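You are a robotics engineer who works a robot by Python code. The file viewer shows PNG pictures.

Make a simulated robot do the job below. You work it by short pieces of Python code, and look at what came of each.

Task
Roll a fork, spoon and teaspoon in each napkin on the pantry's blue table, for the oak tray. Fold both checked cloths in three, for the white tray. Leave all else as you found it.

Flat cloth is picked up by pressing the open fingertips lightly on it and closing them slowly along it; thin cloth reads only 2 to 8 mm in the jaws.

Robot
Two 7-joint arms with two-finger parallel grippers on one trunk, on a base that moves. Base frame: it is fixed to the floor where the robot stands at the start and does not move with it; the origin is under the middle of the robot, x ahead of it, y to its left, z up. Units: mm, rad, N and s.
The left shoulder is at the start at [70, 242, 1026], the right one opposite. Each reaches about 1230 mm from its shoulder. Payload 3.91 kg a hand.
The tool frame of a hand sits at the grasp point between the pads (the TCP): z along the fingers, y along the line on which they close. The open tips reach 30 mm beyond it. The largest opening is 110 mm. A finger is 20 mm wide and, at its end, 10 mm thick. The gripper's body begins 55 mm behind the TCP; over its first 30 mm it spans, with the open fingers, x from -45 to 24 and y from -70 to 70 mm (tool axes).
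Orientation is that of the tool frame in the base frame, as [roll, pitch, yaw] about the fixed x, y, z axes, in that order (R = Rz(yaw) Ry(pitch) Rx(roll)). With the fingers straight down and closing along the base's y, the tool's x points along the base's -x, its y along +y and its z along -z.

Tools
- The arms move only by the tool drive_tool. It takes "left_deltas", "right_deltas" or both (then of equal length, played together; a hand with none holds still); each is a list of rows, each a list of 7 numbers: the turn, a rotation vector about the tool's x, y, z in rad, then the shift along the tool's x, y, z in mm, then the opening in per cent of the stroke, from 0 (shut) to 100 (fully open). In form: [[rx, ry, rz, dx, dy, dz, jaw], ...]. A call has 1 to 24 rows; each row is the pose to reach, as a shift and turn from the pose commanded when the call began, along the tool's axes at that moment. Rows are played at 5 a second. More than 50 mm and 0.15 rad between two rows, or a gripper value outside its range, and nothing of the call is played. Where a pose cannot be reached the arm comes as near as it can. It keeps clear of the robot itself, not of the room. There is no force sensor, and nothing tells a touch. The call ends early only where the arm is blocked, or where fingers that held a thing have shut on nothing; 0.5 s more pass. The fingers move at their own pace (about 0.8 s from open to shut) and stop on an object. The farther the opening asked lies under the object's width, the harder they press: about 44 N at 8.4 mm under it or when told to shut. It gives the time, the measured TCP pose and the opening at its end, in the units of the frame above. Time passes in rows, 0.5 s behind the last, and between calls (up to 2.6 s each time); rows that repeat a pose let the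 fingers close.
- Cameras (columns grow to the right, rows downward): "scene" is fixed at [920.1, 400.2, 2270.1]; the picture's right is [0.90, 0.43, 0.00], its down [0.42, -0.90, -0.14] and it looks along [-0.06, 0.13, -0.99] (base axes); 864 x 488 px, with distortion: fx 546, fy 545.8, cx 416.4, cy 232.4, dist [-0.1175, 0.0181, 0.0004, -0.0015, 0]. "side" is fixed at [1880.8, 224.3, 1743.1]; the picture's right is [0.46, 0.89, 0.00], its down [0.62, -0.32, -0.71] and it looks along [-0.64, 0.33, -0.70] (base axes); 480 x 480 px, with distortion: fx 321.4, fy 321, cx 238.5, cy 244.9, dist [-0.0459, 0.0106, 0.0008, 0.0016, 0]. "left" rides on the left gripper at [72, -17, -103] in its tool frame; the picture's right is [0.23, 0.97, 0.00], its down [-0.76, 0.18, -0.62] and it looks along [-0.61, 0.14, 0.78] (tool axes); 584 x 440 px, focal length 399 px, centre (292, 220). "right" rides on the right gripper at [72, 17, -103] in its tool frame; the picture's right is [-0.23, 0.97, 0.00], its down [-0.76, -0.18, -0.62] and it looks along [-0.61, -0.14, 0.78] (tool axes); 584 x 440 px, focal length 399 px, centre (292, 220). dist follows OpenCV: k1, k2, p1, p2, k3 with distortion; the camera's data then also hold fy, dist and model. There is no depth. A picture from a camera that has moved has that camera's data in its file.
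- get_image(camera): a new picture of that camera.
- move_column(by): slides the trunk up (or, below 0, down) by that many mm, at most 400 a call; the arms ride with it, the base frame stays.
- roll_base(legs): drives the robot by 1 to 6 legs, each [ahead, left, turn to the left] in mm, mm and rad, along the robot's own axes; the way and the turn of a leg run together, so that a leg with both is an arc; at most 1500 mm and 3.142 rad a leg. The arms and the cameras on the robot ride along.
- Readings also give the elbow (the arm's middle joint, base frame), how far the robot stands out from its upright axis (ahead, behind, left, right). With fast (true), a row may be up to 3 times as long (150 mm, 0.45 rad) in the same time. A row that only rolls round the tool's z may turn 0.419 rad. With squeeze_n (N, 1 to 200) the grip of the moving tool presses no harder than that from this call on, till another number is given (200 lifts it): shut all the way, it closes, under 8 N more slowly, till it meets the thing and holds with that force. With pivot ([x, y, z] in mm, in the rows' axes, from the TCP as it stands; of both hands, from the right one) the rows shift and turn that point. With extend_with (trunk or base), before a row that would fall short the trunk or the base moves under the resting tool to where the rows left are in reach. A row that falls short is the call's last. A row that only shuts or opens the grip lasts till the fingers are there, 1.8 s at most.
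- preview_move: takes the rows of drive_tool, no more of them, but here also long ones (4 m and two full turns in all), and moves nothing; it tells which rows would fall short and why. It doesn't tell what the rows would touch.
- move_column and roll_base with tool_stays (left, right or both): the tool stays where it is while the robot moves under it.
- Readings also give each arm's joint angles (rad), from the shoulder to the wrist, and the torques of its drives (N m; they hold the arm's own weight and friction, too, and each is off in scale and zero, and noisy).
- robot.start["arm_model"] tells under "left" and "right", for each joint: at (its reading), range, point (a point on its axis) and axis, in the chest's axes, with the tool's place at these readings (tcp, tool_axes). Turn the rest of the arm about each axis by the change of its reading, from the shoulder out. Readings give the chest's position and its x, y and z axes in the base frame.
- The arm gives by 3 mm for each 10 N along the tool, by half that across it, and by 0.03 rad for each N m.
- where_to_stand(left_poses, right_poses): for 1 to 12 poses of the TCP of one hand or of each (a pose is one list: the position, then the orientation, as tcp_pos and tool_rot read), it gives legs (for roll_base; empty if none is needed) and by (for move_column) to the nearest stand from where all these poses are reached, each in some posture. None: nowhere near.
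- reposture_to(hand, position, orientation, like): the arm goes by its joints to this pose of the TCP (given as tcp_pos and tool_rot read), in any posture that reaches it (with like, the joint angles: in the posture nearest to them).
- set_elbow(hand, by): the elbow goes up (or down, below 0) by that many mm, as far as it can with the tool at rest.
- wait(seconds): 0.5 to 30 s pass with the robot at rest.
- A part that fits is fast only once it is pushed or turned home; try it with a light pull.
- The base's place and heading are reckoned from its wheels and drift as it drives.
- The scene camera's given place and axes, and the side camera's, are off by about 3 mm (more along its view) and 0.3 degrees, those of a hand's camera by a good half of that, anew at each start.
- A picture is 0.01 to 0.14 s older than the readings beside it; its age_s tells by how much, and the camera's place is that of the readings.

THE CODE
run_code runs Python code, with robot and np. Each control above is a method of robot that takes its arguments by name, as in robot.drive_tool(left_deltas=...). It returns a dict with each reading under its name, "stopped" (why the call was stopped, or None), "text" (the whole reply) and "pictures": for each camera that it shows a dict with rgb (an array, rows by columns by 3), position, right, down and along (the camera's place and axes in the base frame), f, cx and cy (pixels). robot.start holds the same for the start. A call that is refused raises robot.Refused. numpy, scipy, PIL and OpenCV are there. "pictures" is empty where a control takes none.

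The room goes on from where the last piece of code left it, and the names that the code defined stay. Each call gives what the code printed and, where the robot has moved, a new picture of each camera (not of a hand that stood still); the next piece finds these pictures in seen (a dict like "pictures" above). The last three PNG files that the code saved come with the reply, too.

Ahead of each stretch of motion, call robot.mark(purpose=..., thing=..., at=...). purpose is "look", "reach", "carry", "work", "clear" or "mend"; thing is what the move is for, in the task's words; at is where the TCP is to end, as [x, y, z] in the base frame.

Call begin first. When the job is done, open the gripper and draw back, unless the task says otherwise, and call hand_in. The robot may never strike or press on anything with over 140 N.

Request:
begin()

```text
The code runs in /workdir/runs/start0.
time_s: 0.0
left_tcp_pos: [467.1, 569.0, 1027.7]
left_tool_rot: [3.14, -0.002, 3.142]
left_grip_width: 110.0
left_joint angles: [-0.635, 1.468, 1.138, 2.194, 1.799, -2.019, 0.592]
left_joint torques: [11.66, 30.18, 14.51, -2.94, 0.16, -0.02, -0.38]
left_elbow: [69.0, 784.0, 998.0]
right_tcp_pos: [638.8, 58.3, 1029.4]
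right_tool_rot: [-3.14, 0.0, -3.142]
right_grip_width: 110.0
right_joint angles: [1.826, 0.435, -1.471, 1.904, 1.852, -1.682, 1.497]
right_joint torques: [44.72, -0.43, 19.82, -1.54, 0.01, -0.24, -0.26]
right_elbow: [559.0, -437.0, 1157.0]
trunk travel left (down, up): [-471.0, 469.0]
robot x, y, heading: [-0.6, -3.5, 0.001]
stands out: [690.0, 270.0, 870.0, 510.0]
chest position: [7.4, 3.9, 1024.9]
chest axes: [[1.0, -0.0002, -0.0072], [0.0002, 1.0, -0.0038], [0.0072, 0.0038, 1.0]]
at 0 s; pictures: scene, right, left, side
```

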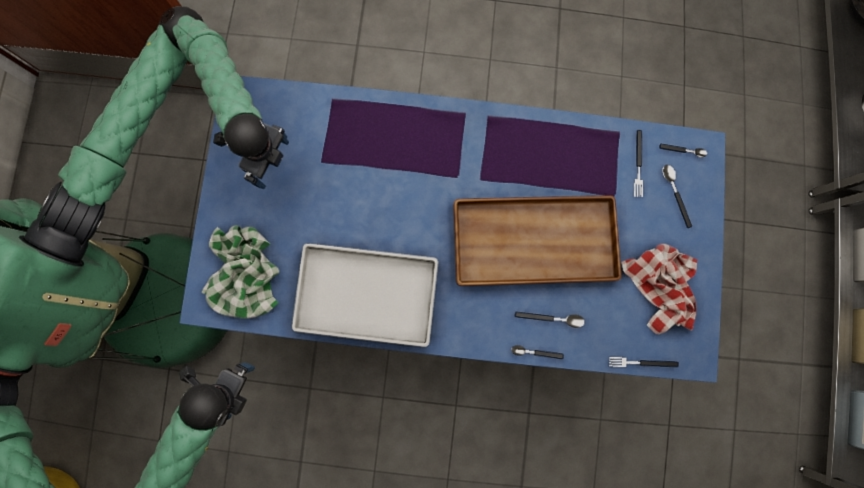

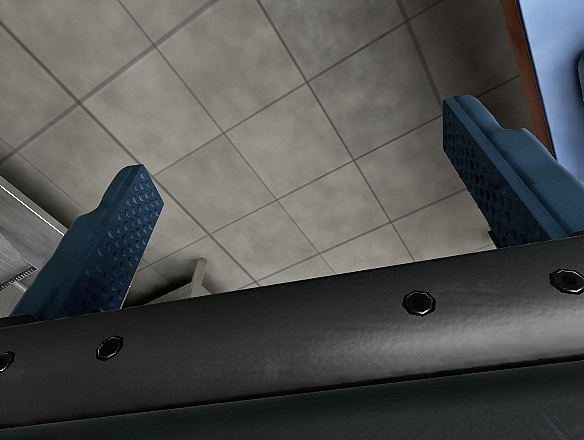

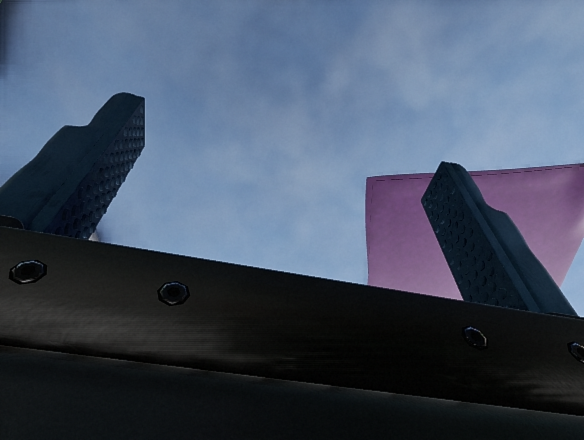

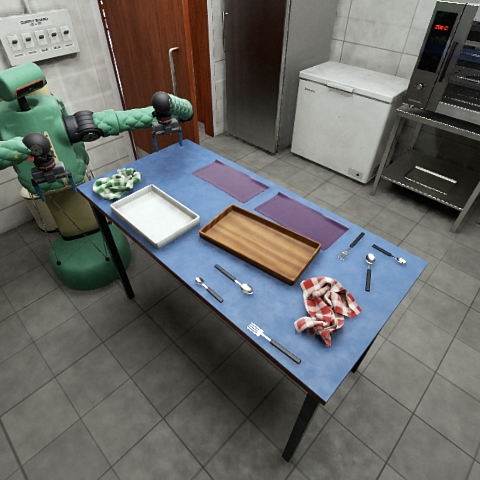

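```python
import numpy as np, cv2
from PIL import Image
print(robot.start.keys())
for k,v in robot.start.items():
    if k not in ('pictures','text'): print(k, v)
for k,p in robot.start['pictures'].items():
    print(k, {a:(b if a!='rgb' else b.shape) for a,b in p.items()})
print([m for m in dir(robot) if not m.startswith('_')])
P=robot.start['pictures']
Image.fromarray(P['scene']['rgb']).resize((864*2,488*2),Image.LANCZOS).save('scene2.png')
Image.fromarray(P['side']['rgb']).resize((480*3,480*3),Image.LANCZOS).save('side3.png')
```

```text
dict_keys(['stopped', 'text', 'time_s', 'left_tcp_pos', 'left_tool_rot', 'left_grip_width', 'left_joint angles', 'left_joint torques', 'left_elbow', 'right_tcp_pos', 'right_tool_rot', 'right_grip_width', 'right_joint angles', 'right_joint torques', 'right_elbow', 'trunk travel left (down, up)', 'robot x, y, heading', 'stands out', 'chest position', 'chest axes', 'pictures', 'arm_model'])
stopped None
time_s 0.0
left_tcp_pos [467.1, 569.0, 1027.7]
left_tool_rot [3.14, -0.002, 3.142]
left_grip_width 110.0
left_joint angles [-0.635, 1.468, 1.138, 2.194, 1.799, -2.019, 0.592]
left_joint torques [11.66, 30.18, 14.51, -2.94, 0.16, -0.02, -0.38]
left_elbow [69.0, 784.0, 998.0]
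right_tcp_pos [638.8, 58.3, 1029.4]
right_tool_rot [-3.14, 0.0, -3.142]
right_grip_width 110.0
right_joint angles [1.826, 0.435, -1.471, 1.904, 1.852, -1.682, 1.497]
right_joint torques [44.72, -0.43, 19.82, -1.54, 0.01, -0.24, -0.26]
right_elbow [559.0, -437.0, 1157.0]
trunk travel left (down, up) [-471.0, 469.0]
robot x, y, heading [-0.6, -3.5, 0.001]
stands out [690.0, 270.0, 870.0, 510.0]
chest position [7.4, 3.9, 1024.9]
chest axes [[1.0, -0.0002, -0.0072], [0.0002, 1.0, -0.0038], [0.0072, 0.0038, 1.0]]
arm_model {'left': {'at': [-0.63565, 1.4673, 1.13726, 2.19353, 1.79943, -2.02004, 0.59079], 'range': [[-1.15192, 2.96706], [-0.40143, 2.56563], [-2.56563, 2.56563], [0.03491, 2.51327], [-2.86234, 2.86234], [-2.00713, 2.00713], [-3.00197, 3.00197]], 'point': [[62.6, 151.9, 1.8], [62.6, 238.6, 2.1], [52.8, 400.0, -10.8], [62.1, 780.1, -23.1], [197.7, 731.3, 55.2], [449.7, 559.6, 204.3], [450.4, 560.1, 149.3]], 'axis': [[0.0, -1.0, -0.0038], [0.809, 0.0023, -0.5878], [0.0607, -0.995, 0.0797], [0.4885, -0.04, -0.8716], [-0.7425, 0.5057, -0.4394], [-0.5572, -0.8303, -0.0141], [-0.0125, -0.0085, 0.9999]], 'slides': [False, False, False, False, False, False, False], 'tcp': [452.1, 561.2, 14.4], 'tool_axes': [[-0.9999, 0.0003, -0.0125], [0.0002, 1.0, 0.0085], [0.0125, 0.0085, -0.9999]]}, 'right': {'at': [1.82579, 0.43476, -1.47166, 1.90485, 1.85214, -1.68302, 1.49749], 'range': [[-1.15192, 2.96706], [-0.40143, 2.56563], [-2.56563, 2.56563], [0.03491, 2.51327], [-2.86234, 2.86234], [-2.00713, 2.00713], [-3.00197, 3.00197]], 'point': [[62.6, -159.8, 0.6], [62.6, -246.4, 0.2], [204.7, -314.9, 38.1], [550.4, -441.2, 134.2], [597.1, -286.9, 164.0], [621.2, 49.3, 204.6], [622.0, 49.7, 149.6]], 'axis': [[0.0, -1.0, -0.0038], [0.2591, 0.0037, -0.9658], [0.876, -0.4221, 0.2334], [-0.2981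, -0.0934, 0.95], [0.0709, 0.9903, 0.1196], [0.9972, -0.0731, 0.0135], [0.014, 0.0066, -0.9999]], 'slides': [False, False, False, False, False, False, False], 'tcp': [623.8, 50.6, 14.6], 'tool_axes': [[-0.9999, -0.0001, -0.014], [-0.0002, 1.0, 0.0066], [0.014, 0.0066, -0.9999]]}}
scene {'position': array([ 920.1,  400.2, 2270.1]), 'right': array([0.9039, 0.4277, 0.    ]), 'down': array([ 0.4234, -0.895 , -0.1402]), 'along': array([-0.06  ,  0.1267, -0.9901]), 'f': 546.0, 'cx': 416.4, 'cy': 232.4, 'fy': 545.8, 'dist': array([-0.1175,  0.0181,  0.0004, -0.0015,  0.    ]), 'model': 'radial', 'age_s': 0.118, 'rgb': (488, 864, 3)}
right {'position': array([ 566.7,   76.1, 1133.1]), 'right': array([ 2.284e-01,  9.735e-01, -9.000e-04]), 'down': array([ 0.7617, -0.1781,  0.623 ]), 'along': array([ 0.6064, -0.1429, -0.7822]), 'f': 399.2, 'cx': 292.0, 'cy': 220.0, 'age_s': 0.051, 'rgb': (440, 584, 3)}
left {'position': array([ 395.1,  552.5, 1131. ]), 'right': array([-0.2257,  0.9743,  0.0017]), 'down': array([0.7632, 0.1757, 0.6218]), 'along': array([ 0.6055,  0.1416, -0.7832]), 'f': 399.2, 'cx': 292.0, 'cy': 220.0, 'age_s': 0.027, 'rgb': (440, 584, 3)}
side {'position': array([1880.8,  224.3, 1743.1]), 'right': array([0.4556, 0.8902, 0.    ]), 'down': array([ 0.6236, -0.3192, -0.7137]), 'along': array([-0.6353,  0.3252, -0.7005]), 'f': 321.4, 'cx': 238.5, 'cy': 244.9, 'fy': 321.0, 'dist': array([-0.0459,  0.0106,  0.0008,  0.0016,  0.    ]), 'model': 'radial', 'age_s': 0.1, 'rgb': (480, 480, 3)}
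['Refused', 'start']
at 0 s; pictures: scene2.png, side3.png
```

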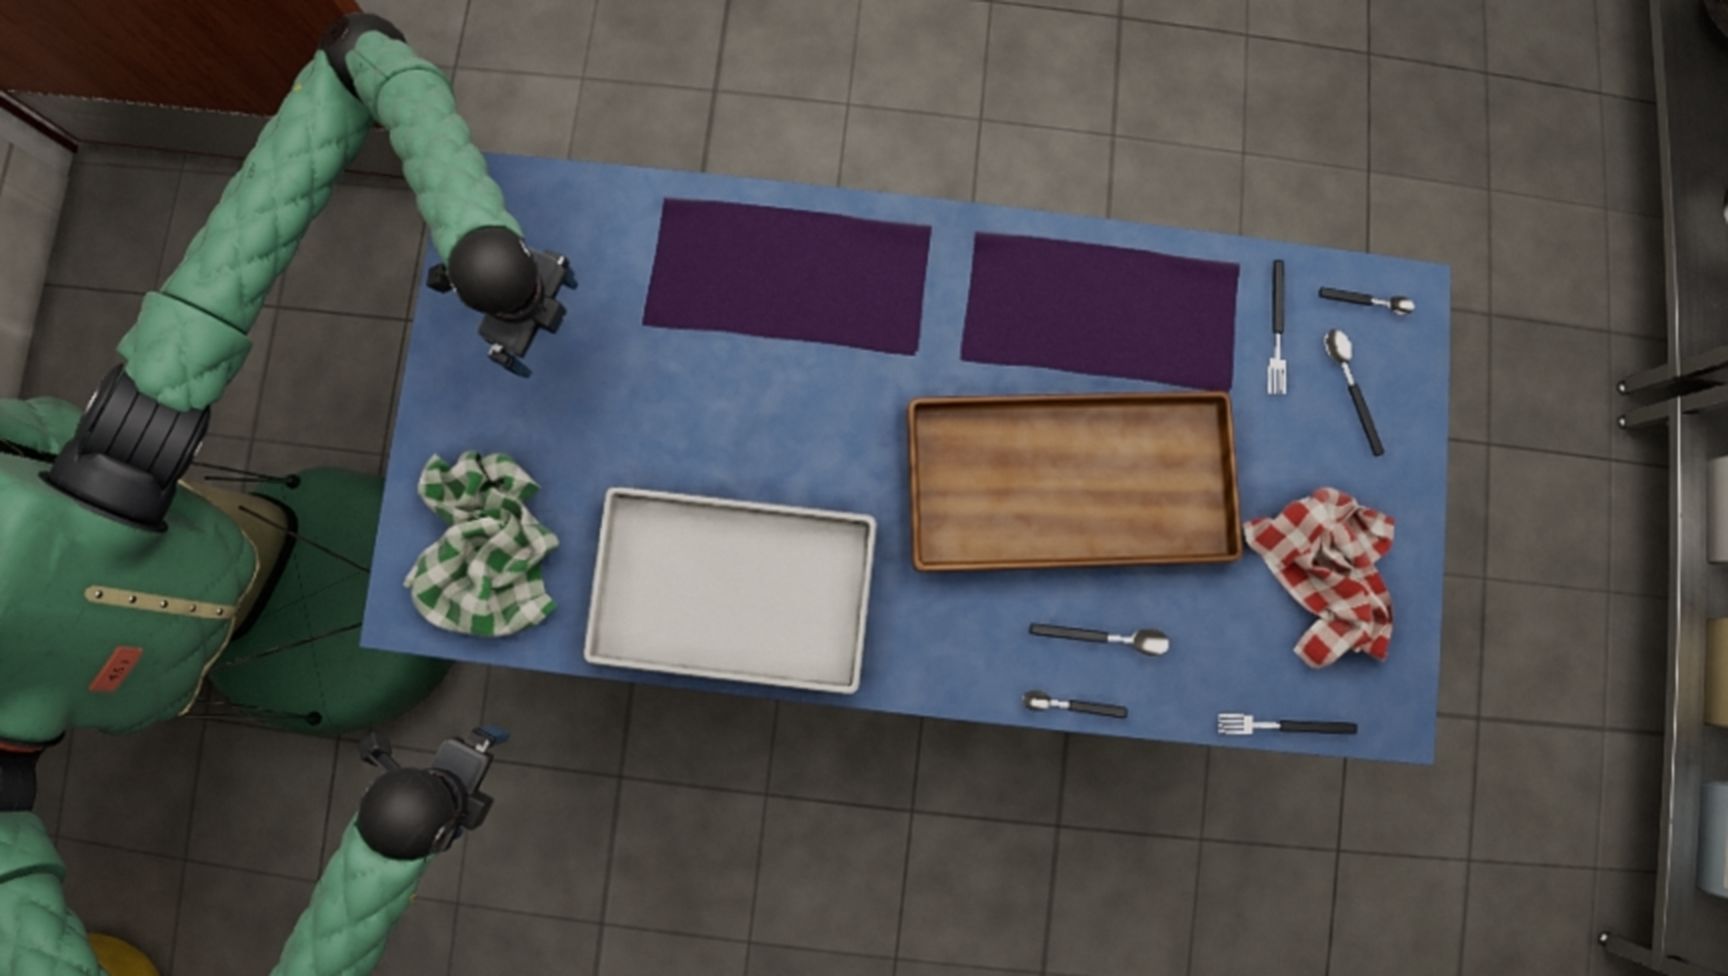

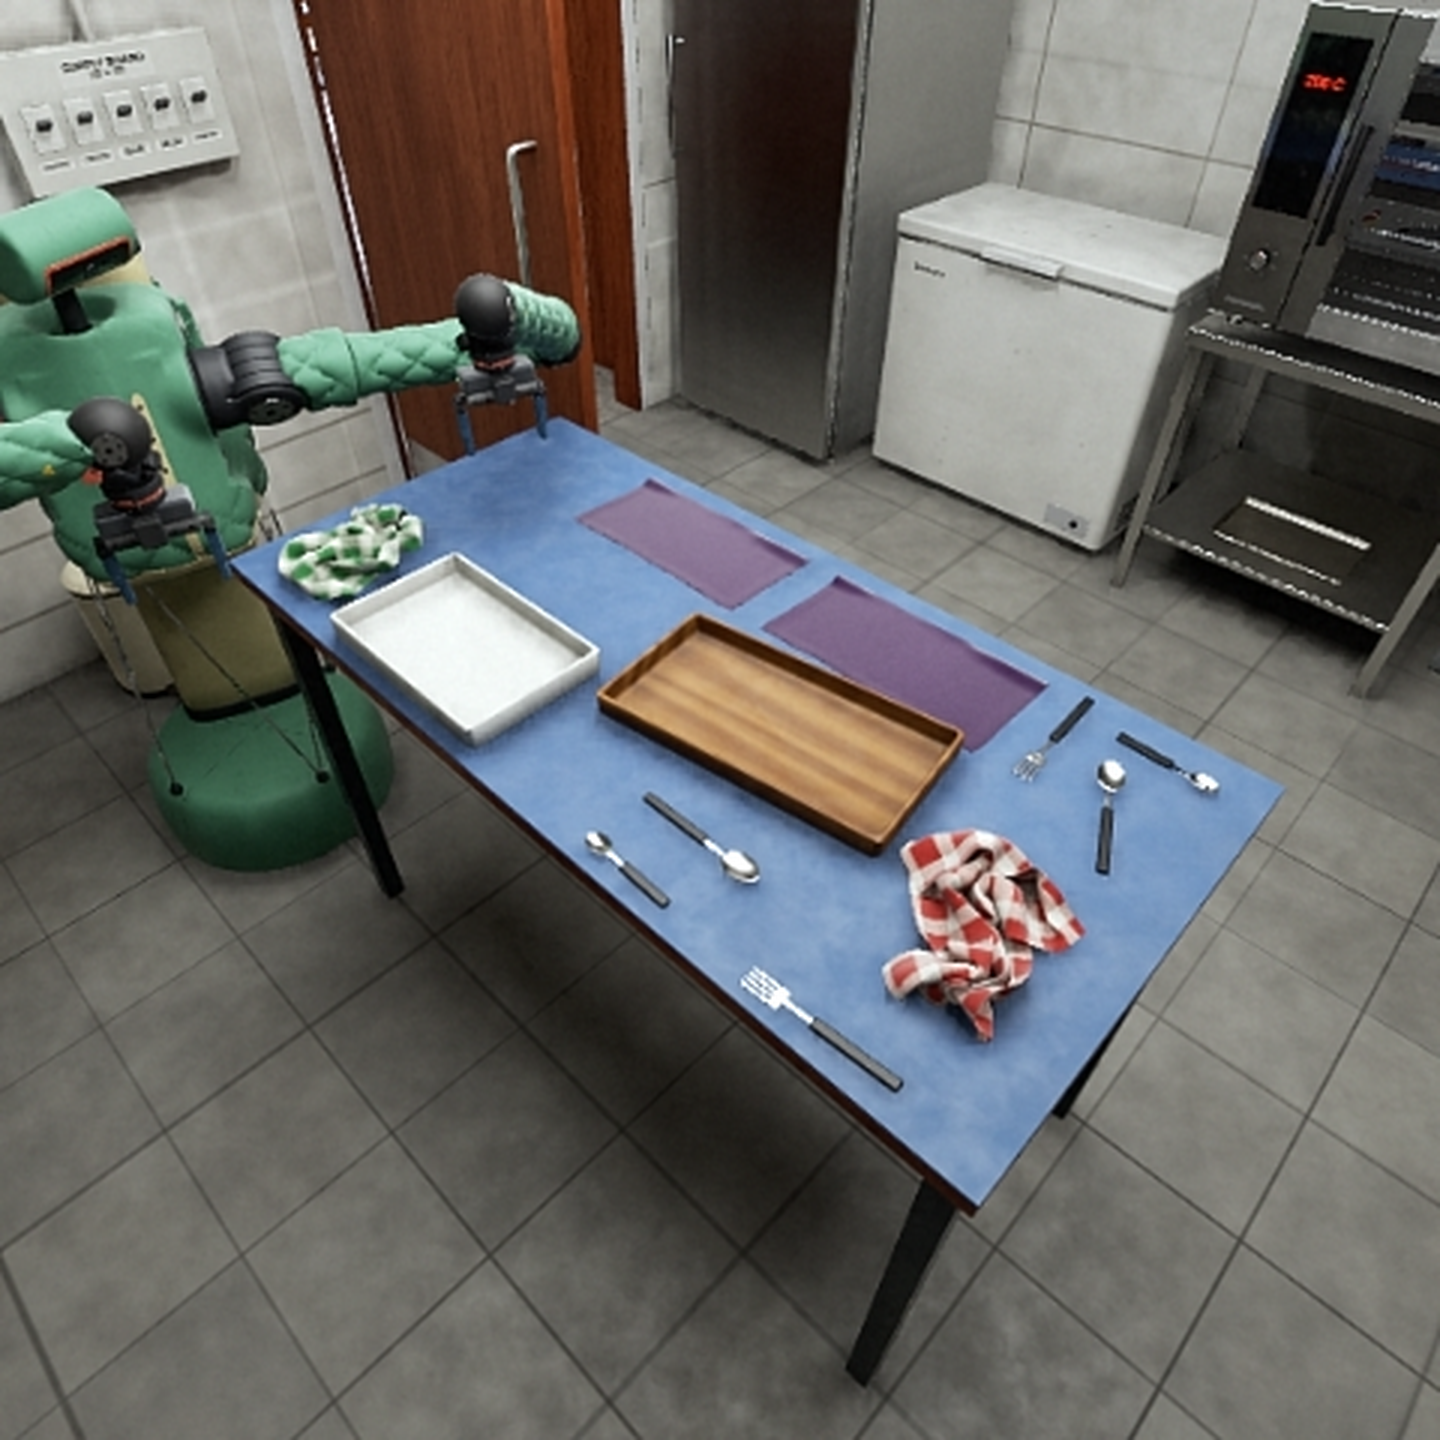

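```python
helpers = r'''
import numpy as np, cv2, time, os, pickle
from PIL import Image, ImageDraw
from scipy.spatial.transform import Rotation as Rot, Slerp
np.set_printoptions(precision=2, suppress=True, linewidth=170)
def camK(p):
    K=np.array([[p['f'],0,p['cx']],[0,p.get('fy',p['f']),p['cy']],[0,0,1.]])
    d=np.array(p['dist'],float) if 'dist' in p else np.zeros(5)
    R=np.array([p['right'],p['down'],p['along']],float)
    u,s,vt=np.linalg.svd(R); R=u@vt
    return K,d,R,np.array(p['position'],float)
def proj(p,X):
    K,d,R,c=camK(p); X=np.asarray(X,float); sh=X.shape[:-1]
    Y=(X.reshape(-1,3)-c)@R.T
    z=np.where(Y[:,2]>1,Y[:,2],np.nan)
    x=Y[:,0]/z; y=Y[:,1]/z; r2=x*x+y*y
    k1,k2,p1,p2,k3=d
    f=1+k1*r2+k2*r2*r2+k3*r2**3
    xd=x*f+2*p1*x*y+p2*(r2+2*x*x); yd=y*f+p1*(r2+2*y*y)+2*p2*x*y
    return np.stack([K[0,0]*xd+K[0,2],K[1,1]*yd+K[1,2]],-1).reshape(sh+(2,))
def ray(p,uv):
    K,d,R,c=camK(p)
    n=cv2.undistortPointsIter(np.array(uv,float).reshape(-1,1,2),K,d,None,None,(3,50,1e-9)).reshape(-1,2)
    v=np.c_[n,np.ones(len(n))]@R
    v/=np.linalg.norm(v,axis=1)[:,None]
    return c,v
def onz(p,uv,z):
    c,v=ray(p,uv); X=c+v*((z-c[2])/v[:,2])[:,None]
    return X[0] if np.ndim(uv)==1 else X
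def tri(*obs):
    A=np.zeros((3,3)); b=np.zeros(3); L=[]
    for p,uv in obs:
        c,v=ray(p,uv); v=v[0]; M=np.eye(3)-np.outer(v,v); A+=M; b+=M@c; L.append((c,M))
    X=np.linalg.solve(A,b)
    return X,[round(float(np.linalg.norm(M@(X-c))),1) for c,M in L]
'''
open('helpers.py','w').write(helpers); exec(helpers)
S=P['scene']; D=P['side']
def crop(p,box,k,name):
    im=Image.fromarray(p['rgb']).crop(box); im=im.resize((im.width*k,im.height*k),Image.BICUBIC); im.save(name); return im
prs={'near-left':((361/2,647/2),(232/3,562/3)),'near-right':((1433/2,764/2),(977/3,1207/3)),'far-right':((1450/2,266/2),(1285/3,790/3)),
'nap1 a':((643/2,324/2),(577/3,520/3)),'nap1 b':((916/2,355/2),(731/3,608/3)),'nap1 c':((931/2,226/2),(807/3,562/3)),'nap1 d':((664/2,198/2),(649/3,479/3)),
'nap2 a':((961/2,359/2),(762/3,629/3)),'nap2 c':((1240/2,264/2),(1048/3,686/3)),'nap2 d':((975/2,233/2),(836/3,576/3)),
'oak1':((911/2,400/2),(698/3,615/3)),'oak2':((916/2,568/2),(599/3,692/3)),'oak3':((1240/2,557/2),(879/3,846/3)),'oak4':((1228/2,394/2),(963/3,733/3)),
'w1':((608/2,490/2),(455/3,553/3)),'w2':((586/2,660/2),(332/3,615/3)),'w3':((856/2,692/2),(472/3,732/3)),'w4':((875/2,518/2),(598/3,650/3))}
for k,(a,b) in prs.items():
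    print(k,tri((S,np.array(a)-.25),(D,np.array(b)-.33)))
```

```text
near-left (array([388.65, 111.11, 879.12]), [6.0, 6.0])
near-right (array([1712.85,  560.88,  871.58]), [2.6, 2.6])
far-right (array([1494.63, 1204.03,  872.13]), [4.2, 4.2])
nap1 a (array([529.48, 647.47, 876.66]), [6.1, 6.1])
nap1 b (array([872.82, 759.27, 884.71]), [4.5, 4.5])
nap1 c (array([816.21, 927.26, 880.25]), [1.2, 1.2])
nap1 d (array([476.87, 808.63, 885.82]), [1.1, 1.1])
nap2 a (array([928.1 , 781.47, 876.41]), [4.0, 4.0])
nap2 c (array([1216.75, 1064.62,  880.16]), [3.1, 3.1])
nap2 d (array([873.86, 943.12, 884.32]), [2.0, 2.0])
oak1 (array([892.12, 696.66, 906.99]), [3.8, 3.8])
oak2 (array([986.91, 506.24, 913.45]), [5.0, 5.0])
oak3 (array([1357.17,  692.85,  902.49]), [2.7, 2.7])
oak4 (array([1260.63,  879.98,  911.12]), [3.7, 3.7])
w1 (array([597.91, 428.69, 920.05]), [4.4, 4.4])
w2 (array([667.73, 229.25, 919.76]), [4.6, 4.6])
w3 (array([983.98, 337.54, 914.  ]), [5.4, 5.4])
w4 (array([913.88, 537.76, 918.93]), [2.3, 2.3])
at 0 s; pictures: none, as the robot has not moved
```

```python
ZT=876.
A=onz(S,(361/2-.25,647/2-.25),ZT); B=onz(S,(1433/2-.25,764/2-.25),ZT); C=onz(S,(1450/2-.25,266/2-.25),ZT); Dd=onz(S,(490/2-.25,153/2-.25),ZT)
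print(A,B,C,Dd, np.linalg.norm(B-A), np.linalg.norm(C-B), np.degrees(np.arctan2(*(B-A)[[1,0]])), np.degrees(np.arctan2(*(C-B)[[1,0]])), np.degrees(np.arctan2(*(C-Dd)[[1,0]])))
h2=r'''
TH=np.radians(18.75); O=np.array([387.,110.,0.])
U=np.array([np.cos(TH),np.sin(TH),0]); V=np.array([-np.sin(TH),np.cos(TH),0]); Z=np.array([0,0,1.])
RT=np.array([U,V,Z]).T
def W(u,v=None,z=None):
    if v is None: 
        a=np.asarray(u,float); return O+a@RT.T
    return O+u*U+v*V+z*Z
def T(X): return (np.asarray(X,float)-O)@RT
def top(p,u0=-100,u1=1500,v0=-100,v1=780,s=1.0,z=None,name=None,grid=100,pts=None,gain=1.0):
    z=ZT if z is None else z
    us=np.arange(u0,u1,1/s); vs=np.arange(v1,v0,-1/s)
    uu,vv=np.meshgrid(us,vs)
    X=O+uu[...,None]*U+vv[...,None]*V+z*Z
    m=np.nan_to_num(proj(p,X),nan=-10).astype(np.float32)
    im=cv2.remap(p['rgb'],m[...,0],m[...,1],cv2.INTER_CUBIC)
    if gain!=1.0: im=(255*(im/255.)**(1/gain)).astype(np.uint8)
    I=Image.fromarray(im); d=ImageDraw.Draw(I,'RGBA')
    if grid:
        for u in range(int(np.ceil(u0/grid))*grid,int(u1),grid):
            d.line([((u-u0)*s,0),((u-u0)*s,I.height)],fill=(255,255,0,70)); d.text(((u-u0)*s+2,2),str(u),fill=(255,255,0,255))
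        for v in range(int(np.ceil(v0/grid))*grid,int(v1),grid):
            d.line([(0,(v1-v)*s),(I.width,(v1-v)*s)],fill=(255,255,0,70)); d.text((2,(v1-v)*s+2),str(v),fill=(255,255,0,255))
    if pts is not None:
        for q in pts:
            x,y=(q[0]-u0)*s,(v1-q[1])*s; d.ellipse([x-3,y-3,x+3,y+3],outline=(0,255,255,255))
    if name: I.save(name)
    return I
'''
open('helpers.py','a').write(h2); exec(h2)
top(S,name='t1.png',s=1.1); top(D,name='t2.png',s=1.1)
top(S,-900,2100,-900,1500,s=0.5,z=0,name='t3.png',grid=200)
```

```text
[386.54 104.28 876.  ] [1709.09  557.99  876.  ] [1490.18 1197.58  876.  ] [224.38 769.   876.  ] 1398.2079919049838 676.0138215775246 18.934734339801587 108.89388301948038 18.705002245091507
at 0 s; pictures: t1.png, t2.png, t3.png
```

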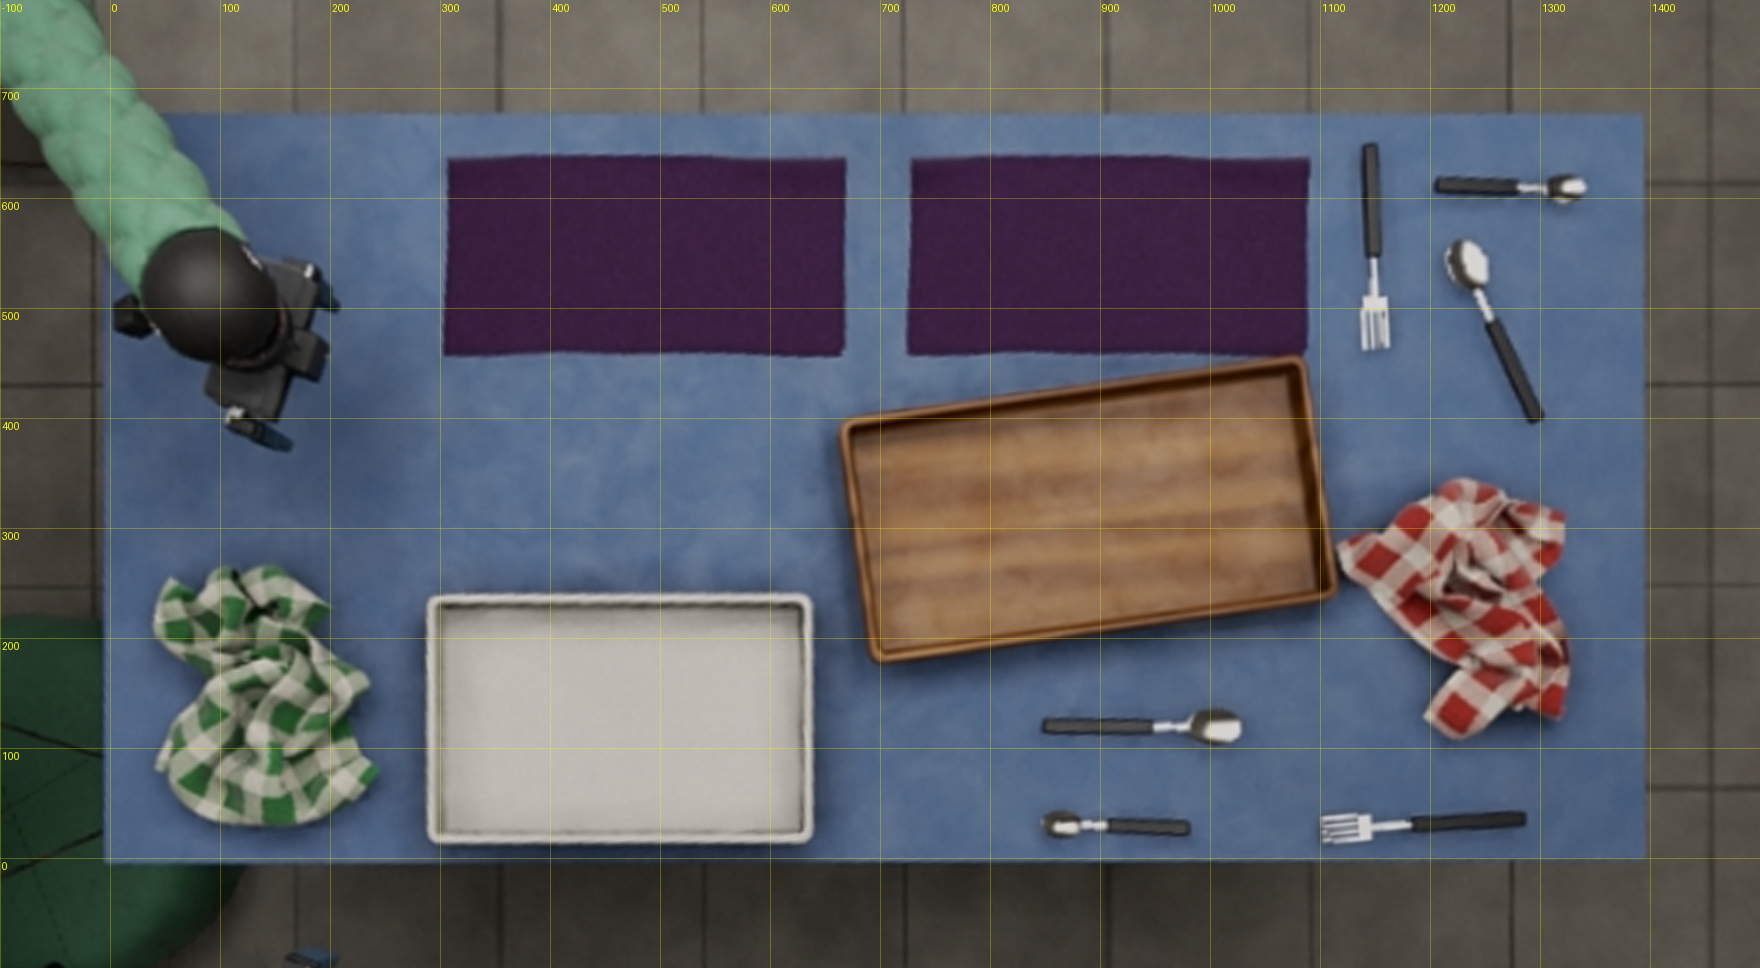

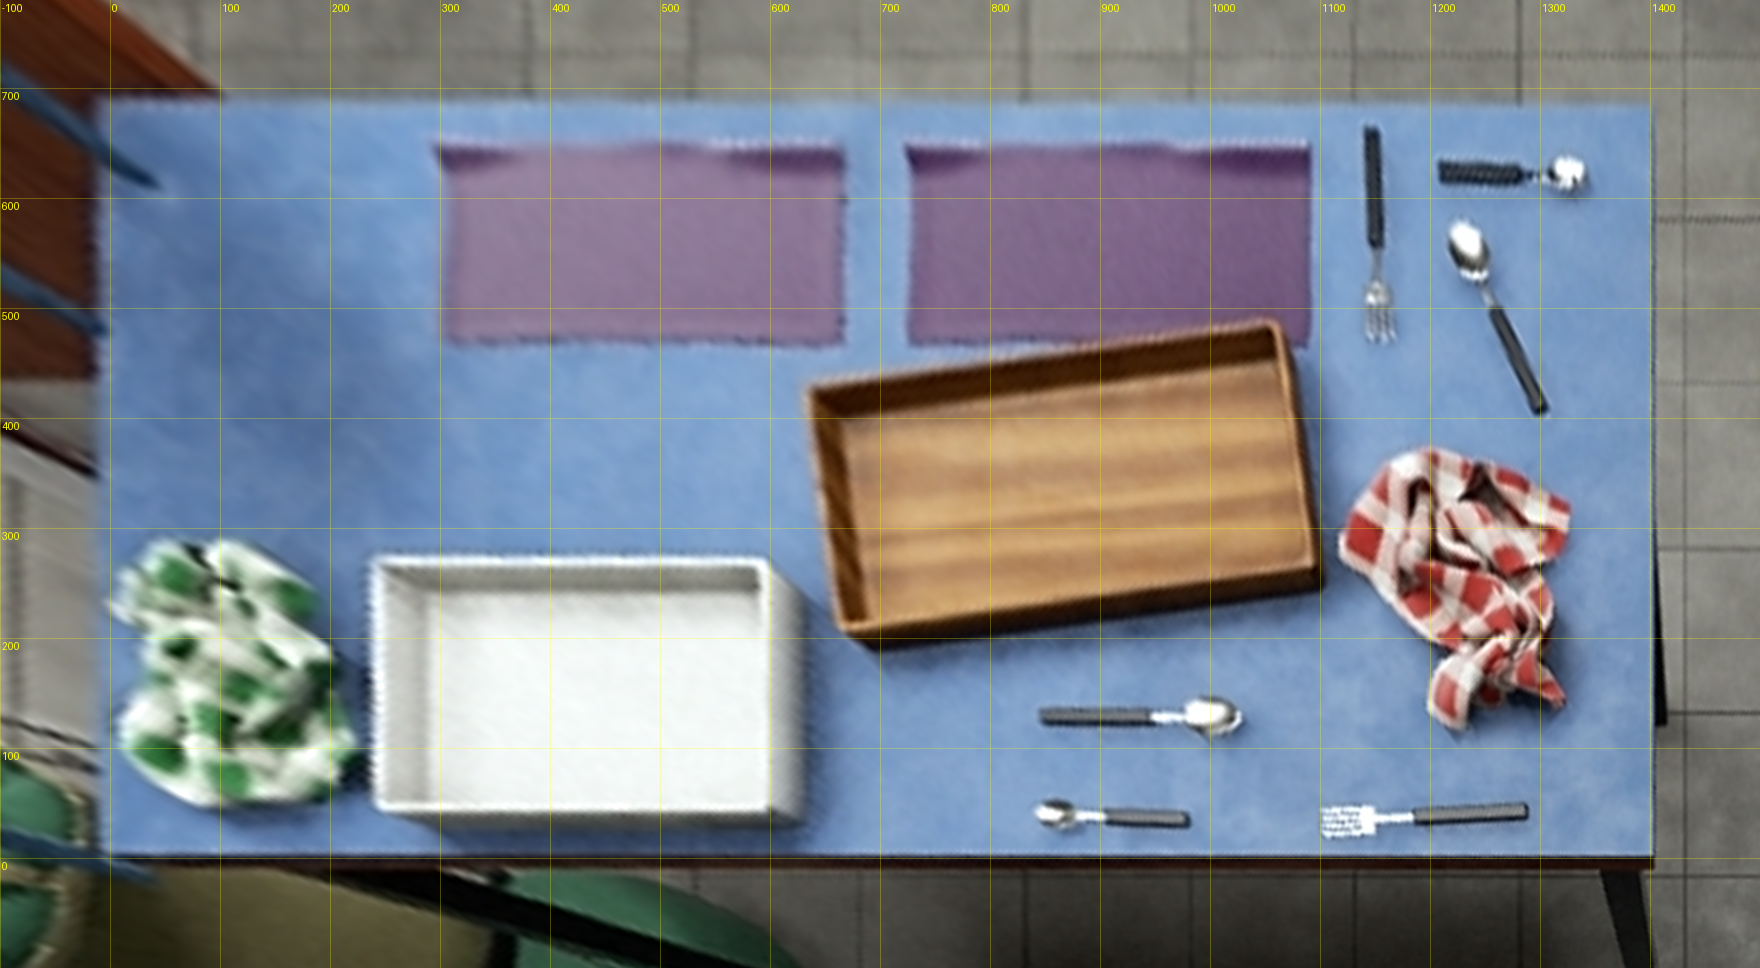

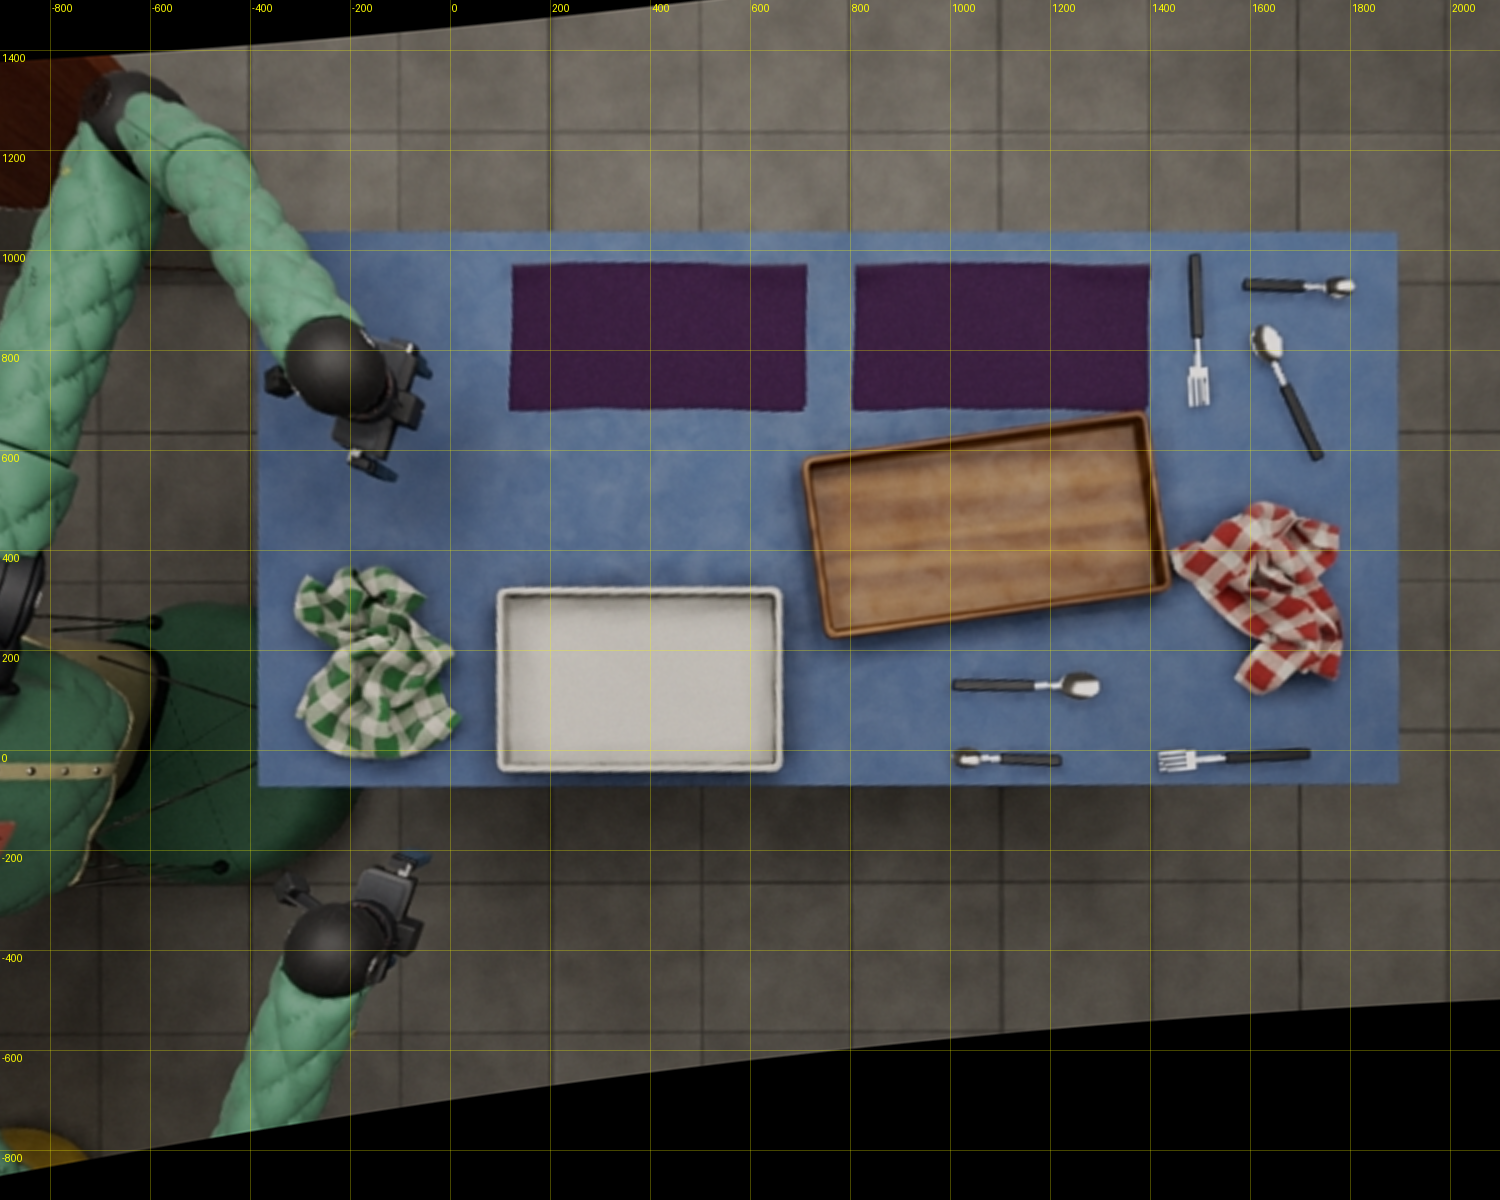

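```python
a=top(D,-1200,2400,-1600,1600,s=0.25,z=0,grid=400); b=top(P['right'],-1200,2400,-1600,1600,s=0.25,z=0,grid=400)
I=Image.new('RGB',(a.width*2,a.height)); I.paste(a,(0,0)); I.paste(b,(a.width,0)); I.save('t1.png')
print('robot',T([0,0,0]),'cams',T(S['position']),T(D['position']))
for nm,uv in {'wall/floor':(30/2,370/2),'wall/floor2':(75/2,150/2),'door bottom':(390/2,178/2)}.items(): print(nm,T(onz(S,uv,0)))
for nm,uv in {'wall/floor':(5/3,705/3),'wall2':(90/3,660/3),'legNL':(395/3,895/3),'legNR':(858/3,1380/3),'legFR':(1060/3,1118/3),'base front':(330/3,850/3),'base front2':(250/3,870/3),'base3':(395/3,780/3)}.items(): print(nm,T(onz(D,uv,0)))
for nm,uv in {'leg':(200,262),'leg2':(195,292),'shelf':(60,240)}.items(): print(nm,T(onz(P['right'],uv,0)))
a=crop(S,(190,215,300,325),7,'a.png'); b=crop(S,(605,232,715,342),7,'a.png')
I=Image.new('RGB',(a.width*2,a.height)); I.paste(a,(0,0)); I.paste(b,(a.width,0)); I.save('t2.png')
a=crop(D,(180,220,420,380),6,'t3.png')
```

```text
robot [-401.82   20.23    0.  ] cams [ 598.09  103.44 2270.1 ] [1451.26 -371.93 1743.1 ]
wall/floor [-1274.3    431.15     0.  ]
wall/floor2 [-1292.58   962.94     0.  ]
door bottom [-499.02  955.2     0.  ]
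wall/floor [-1265.11  -369.26     0.  ]
wall2 [-1288.32  -127.5      0.  ]
legNL [57.52 41.71  0.  ]
legNR [1367.92   29.59    0.  ]
legFR [1377.02  618.74    0.  ]
base front [-161.67    5.44    0.  ]
base front2 [-241.81 -154.8     0.  ]
base3 [-244.16  234.21    0.  ]
leg [ 912.3  -990.25    0.  ]
leg2 [ 1038.19 -1123.77     0.  ]
shelf [  542.71 -1364.29     0.  ]
at 0 s; pictures: a.png, t2.png, t3.png
```

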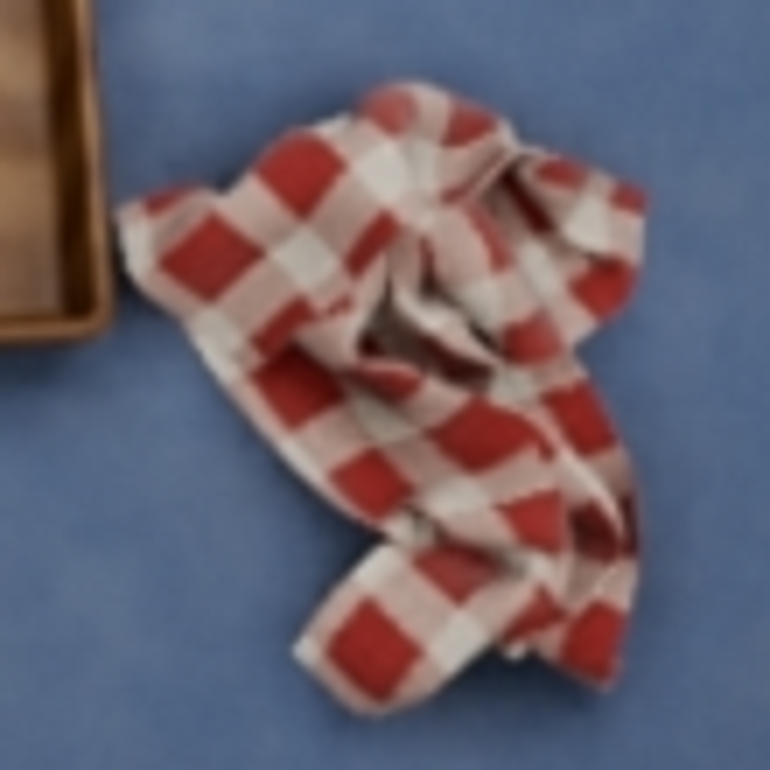

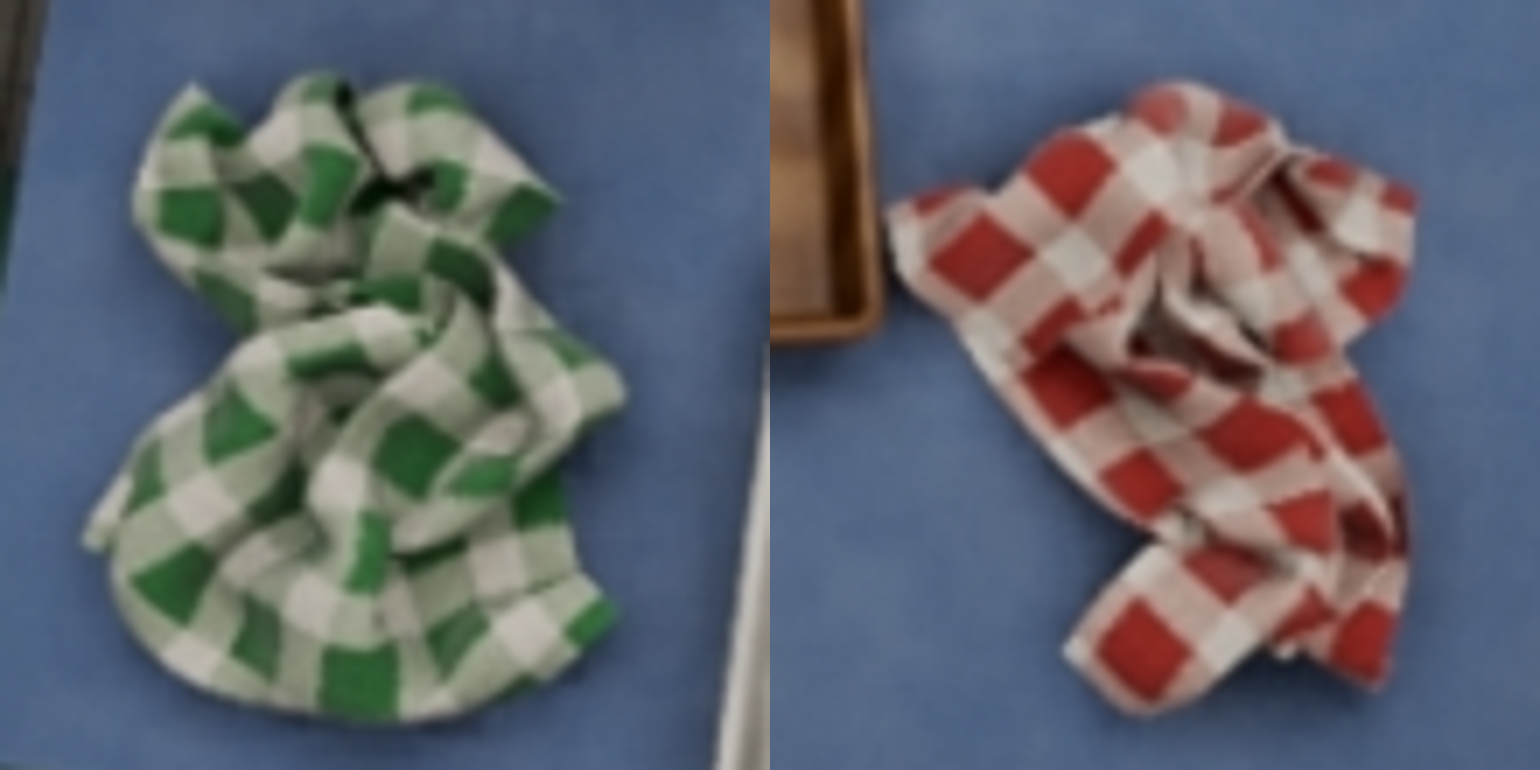

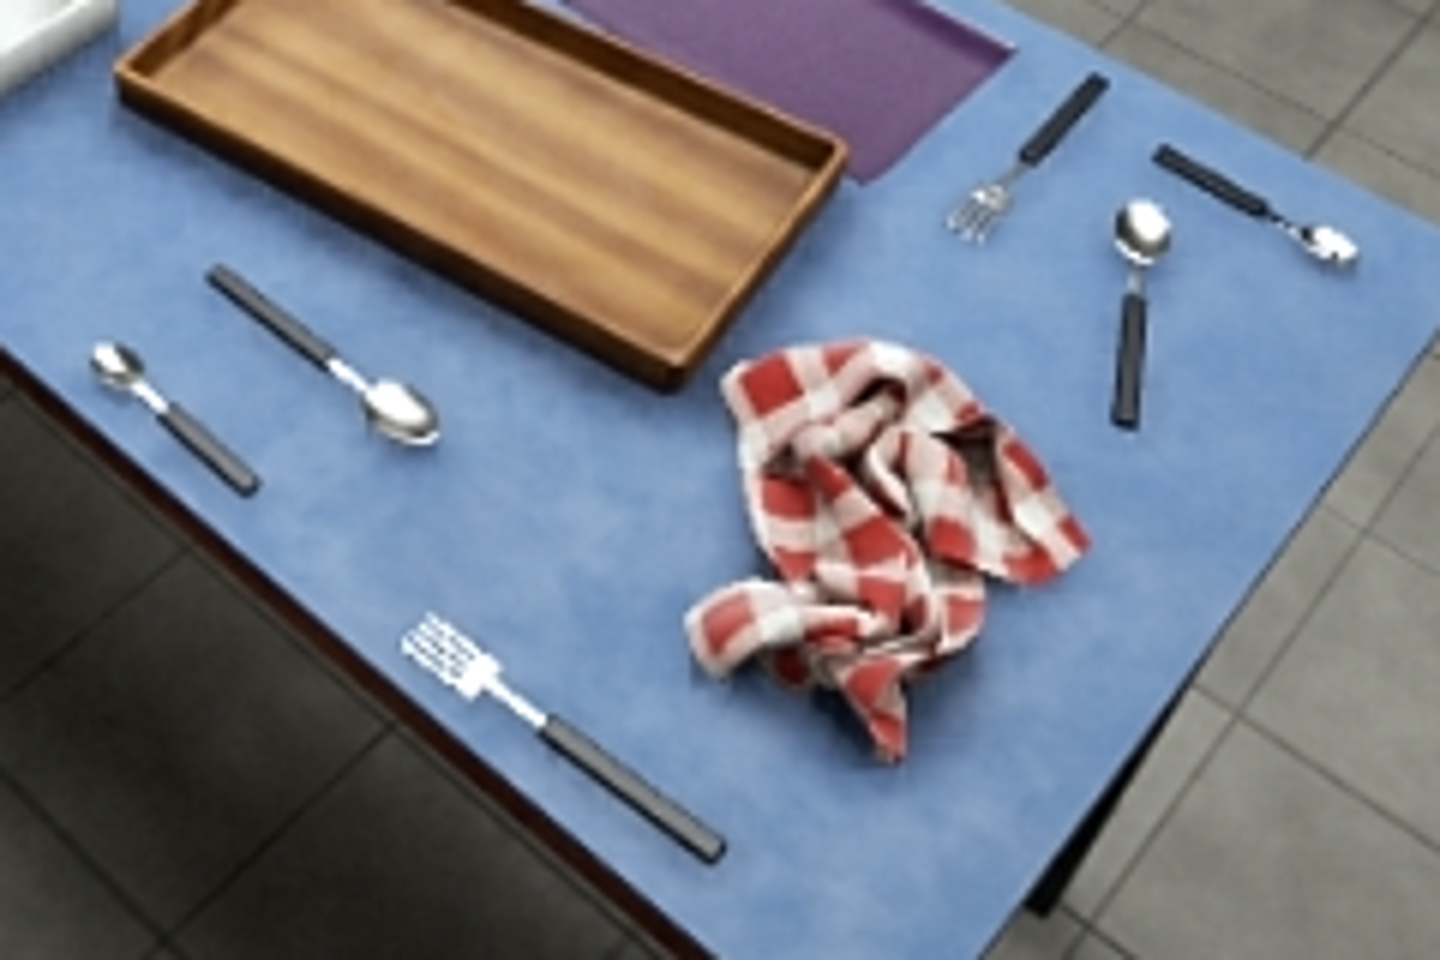

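View /workdir/runs/start0/t1.png

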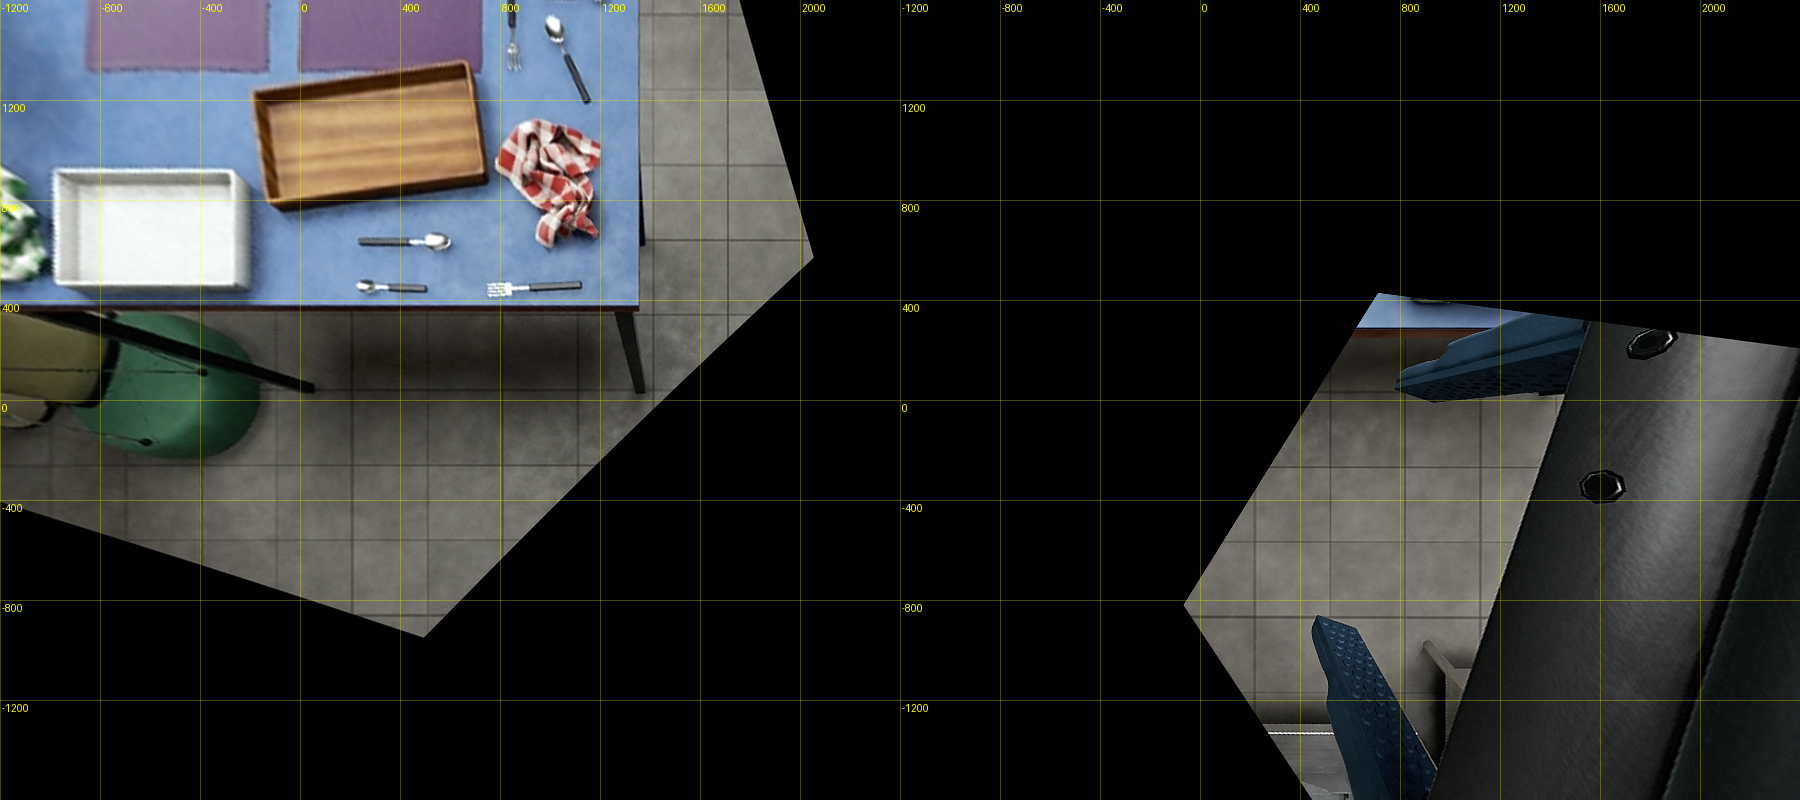

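```python
print(ZT, list(P.keys()))
r=robot.get_image(camera='side'); print(r.keys()); print(r['text'])
a=crop(P['left'],(340,140,584,320),5,'t2.png')
a=crop(D,(0,40,240,310),5,'t3.png')
```

```text
876.0 ['scene', 'right', 'left', 'side']
dict_keys(['stopped', 'text', 'taken', 'pictures'])
taken
at 0 s; pictures: t2.png, t3.png
```

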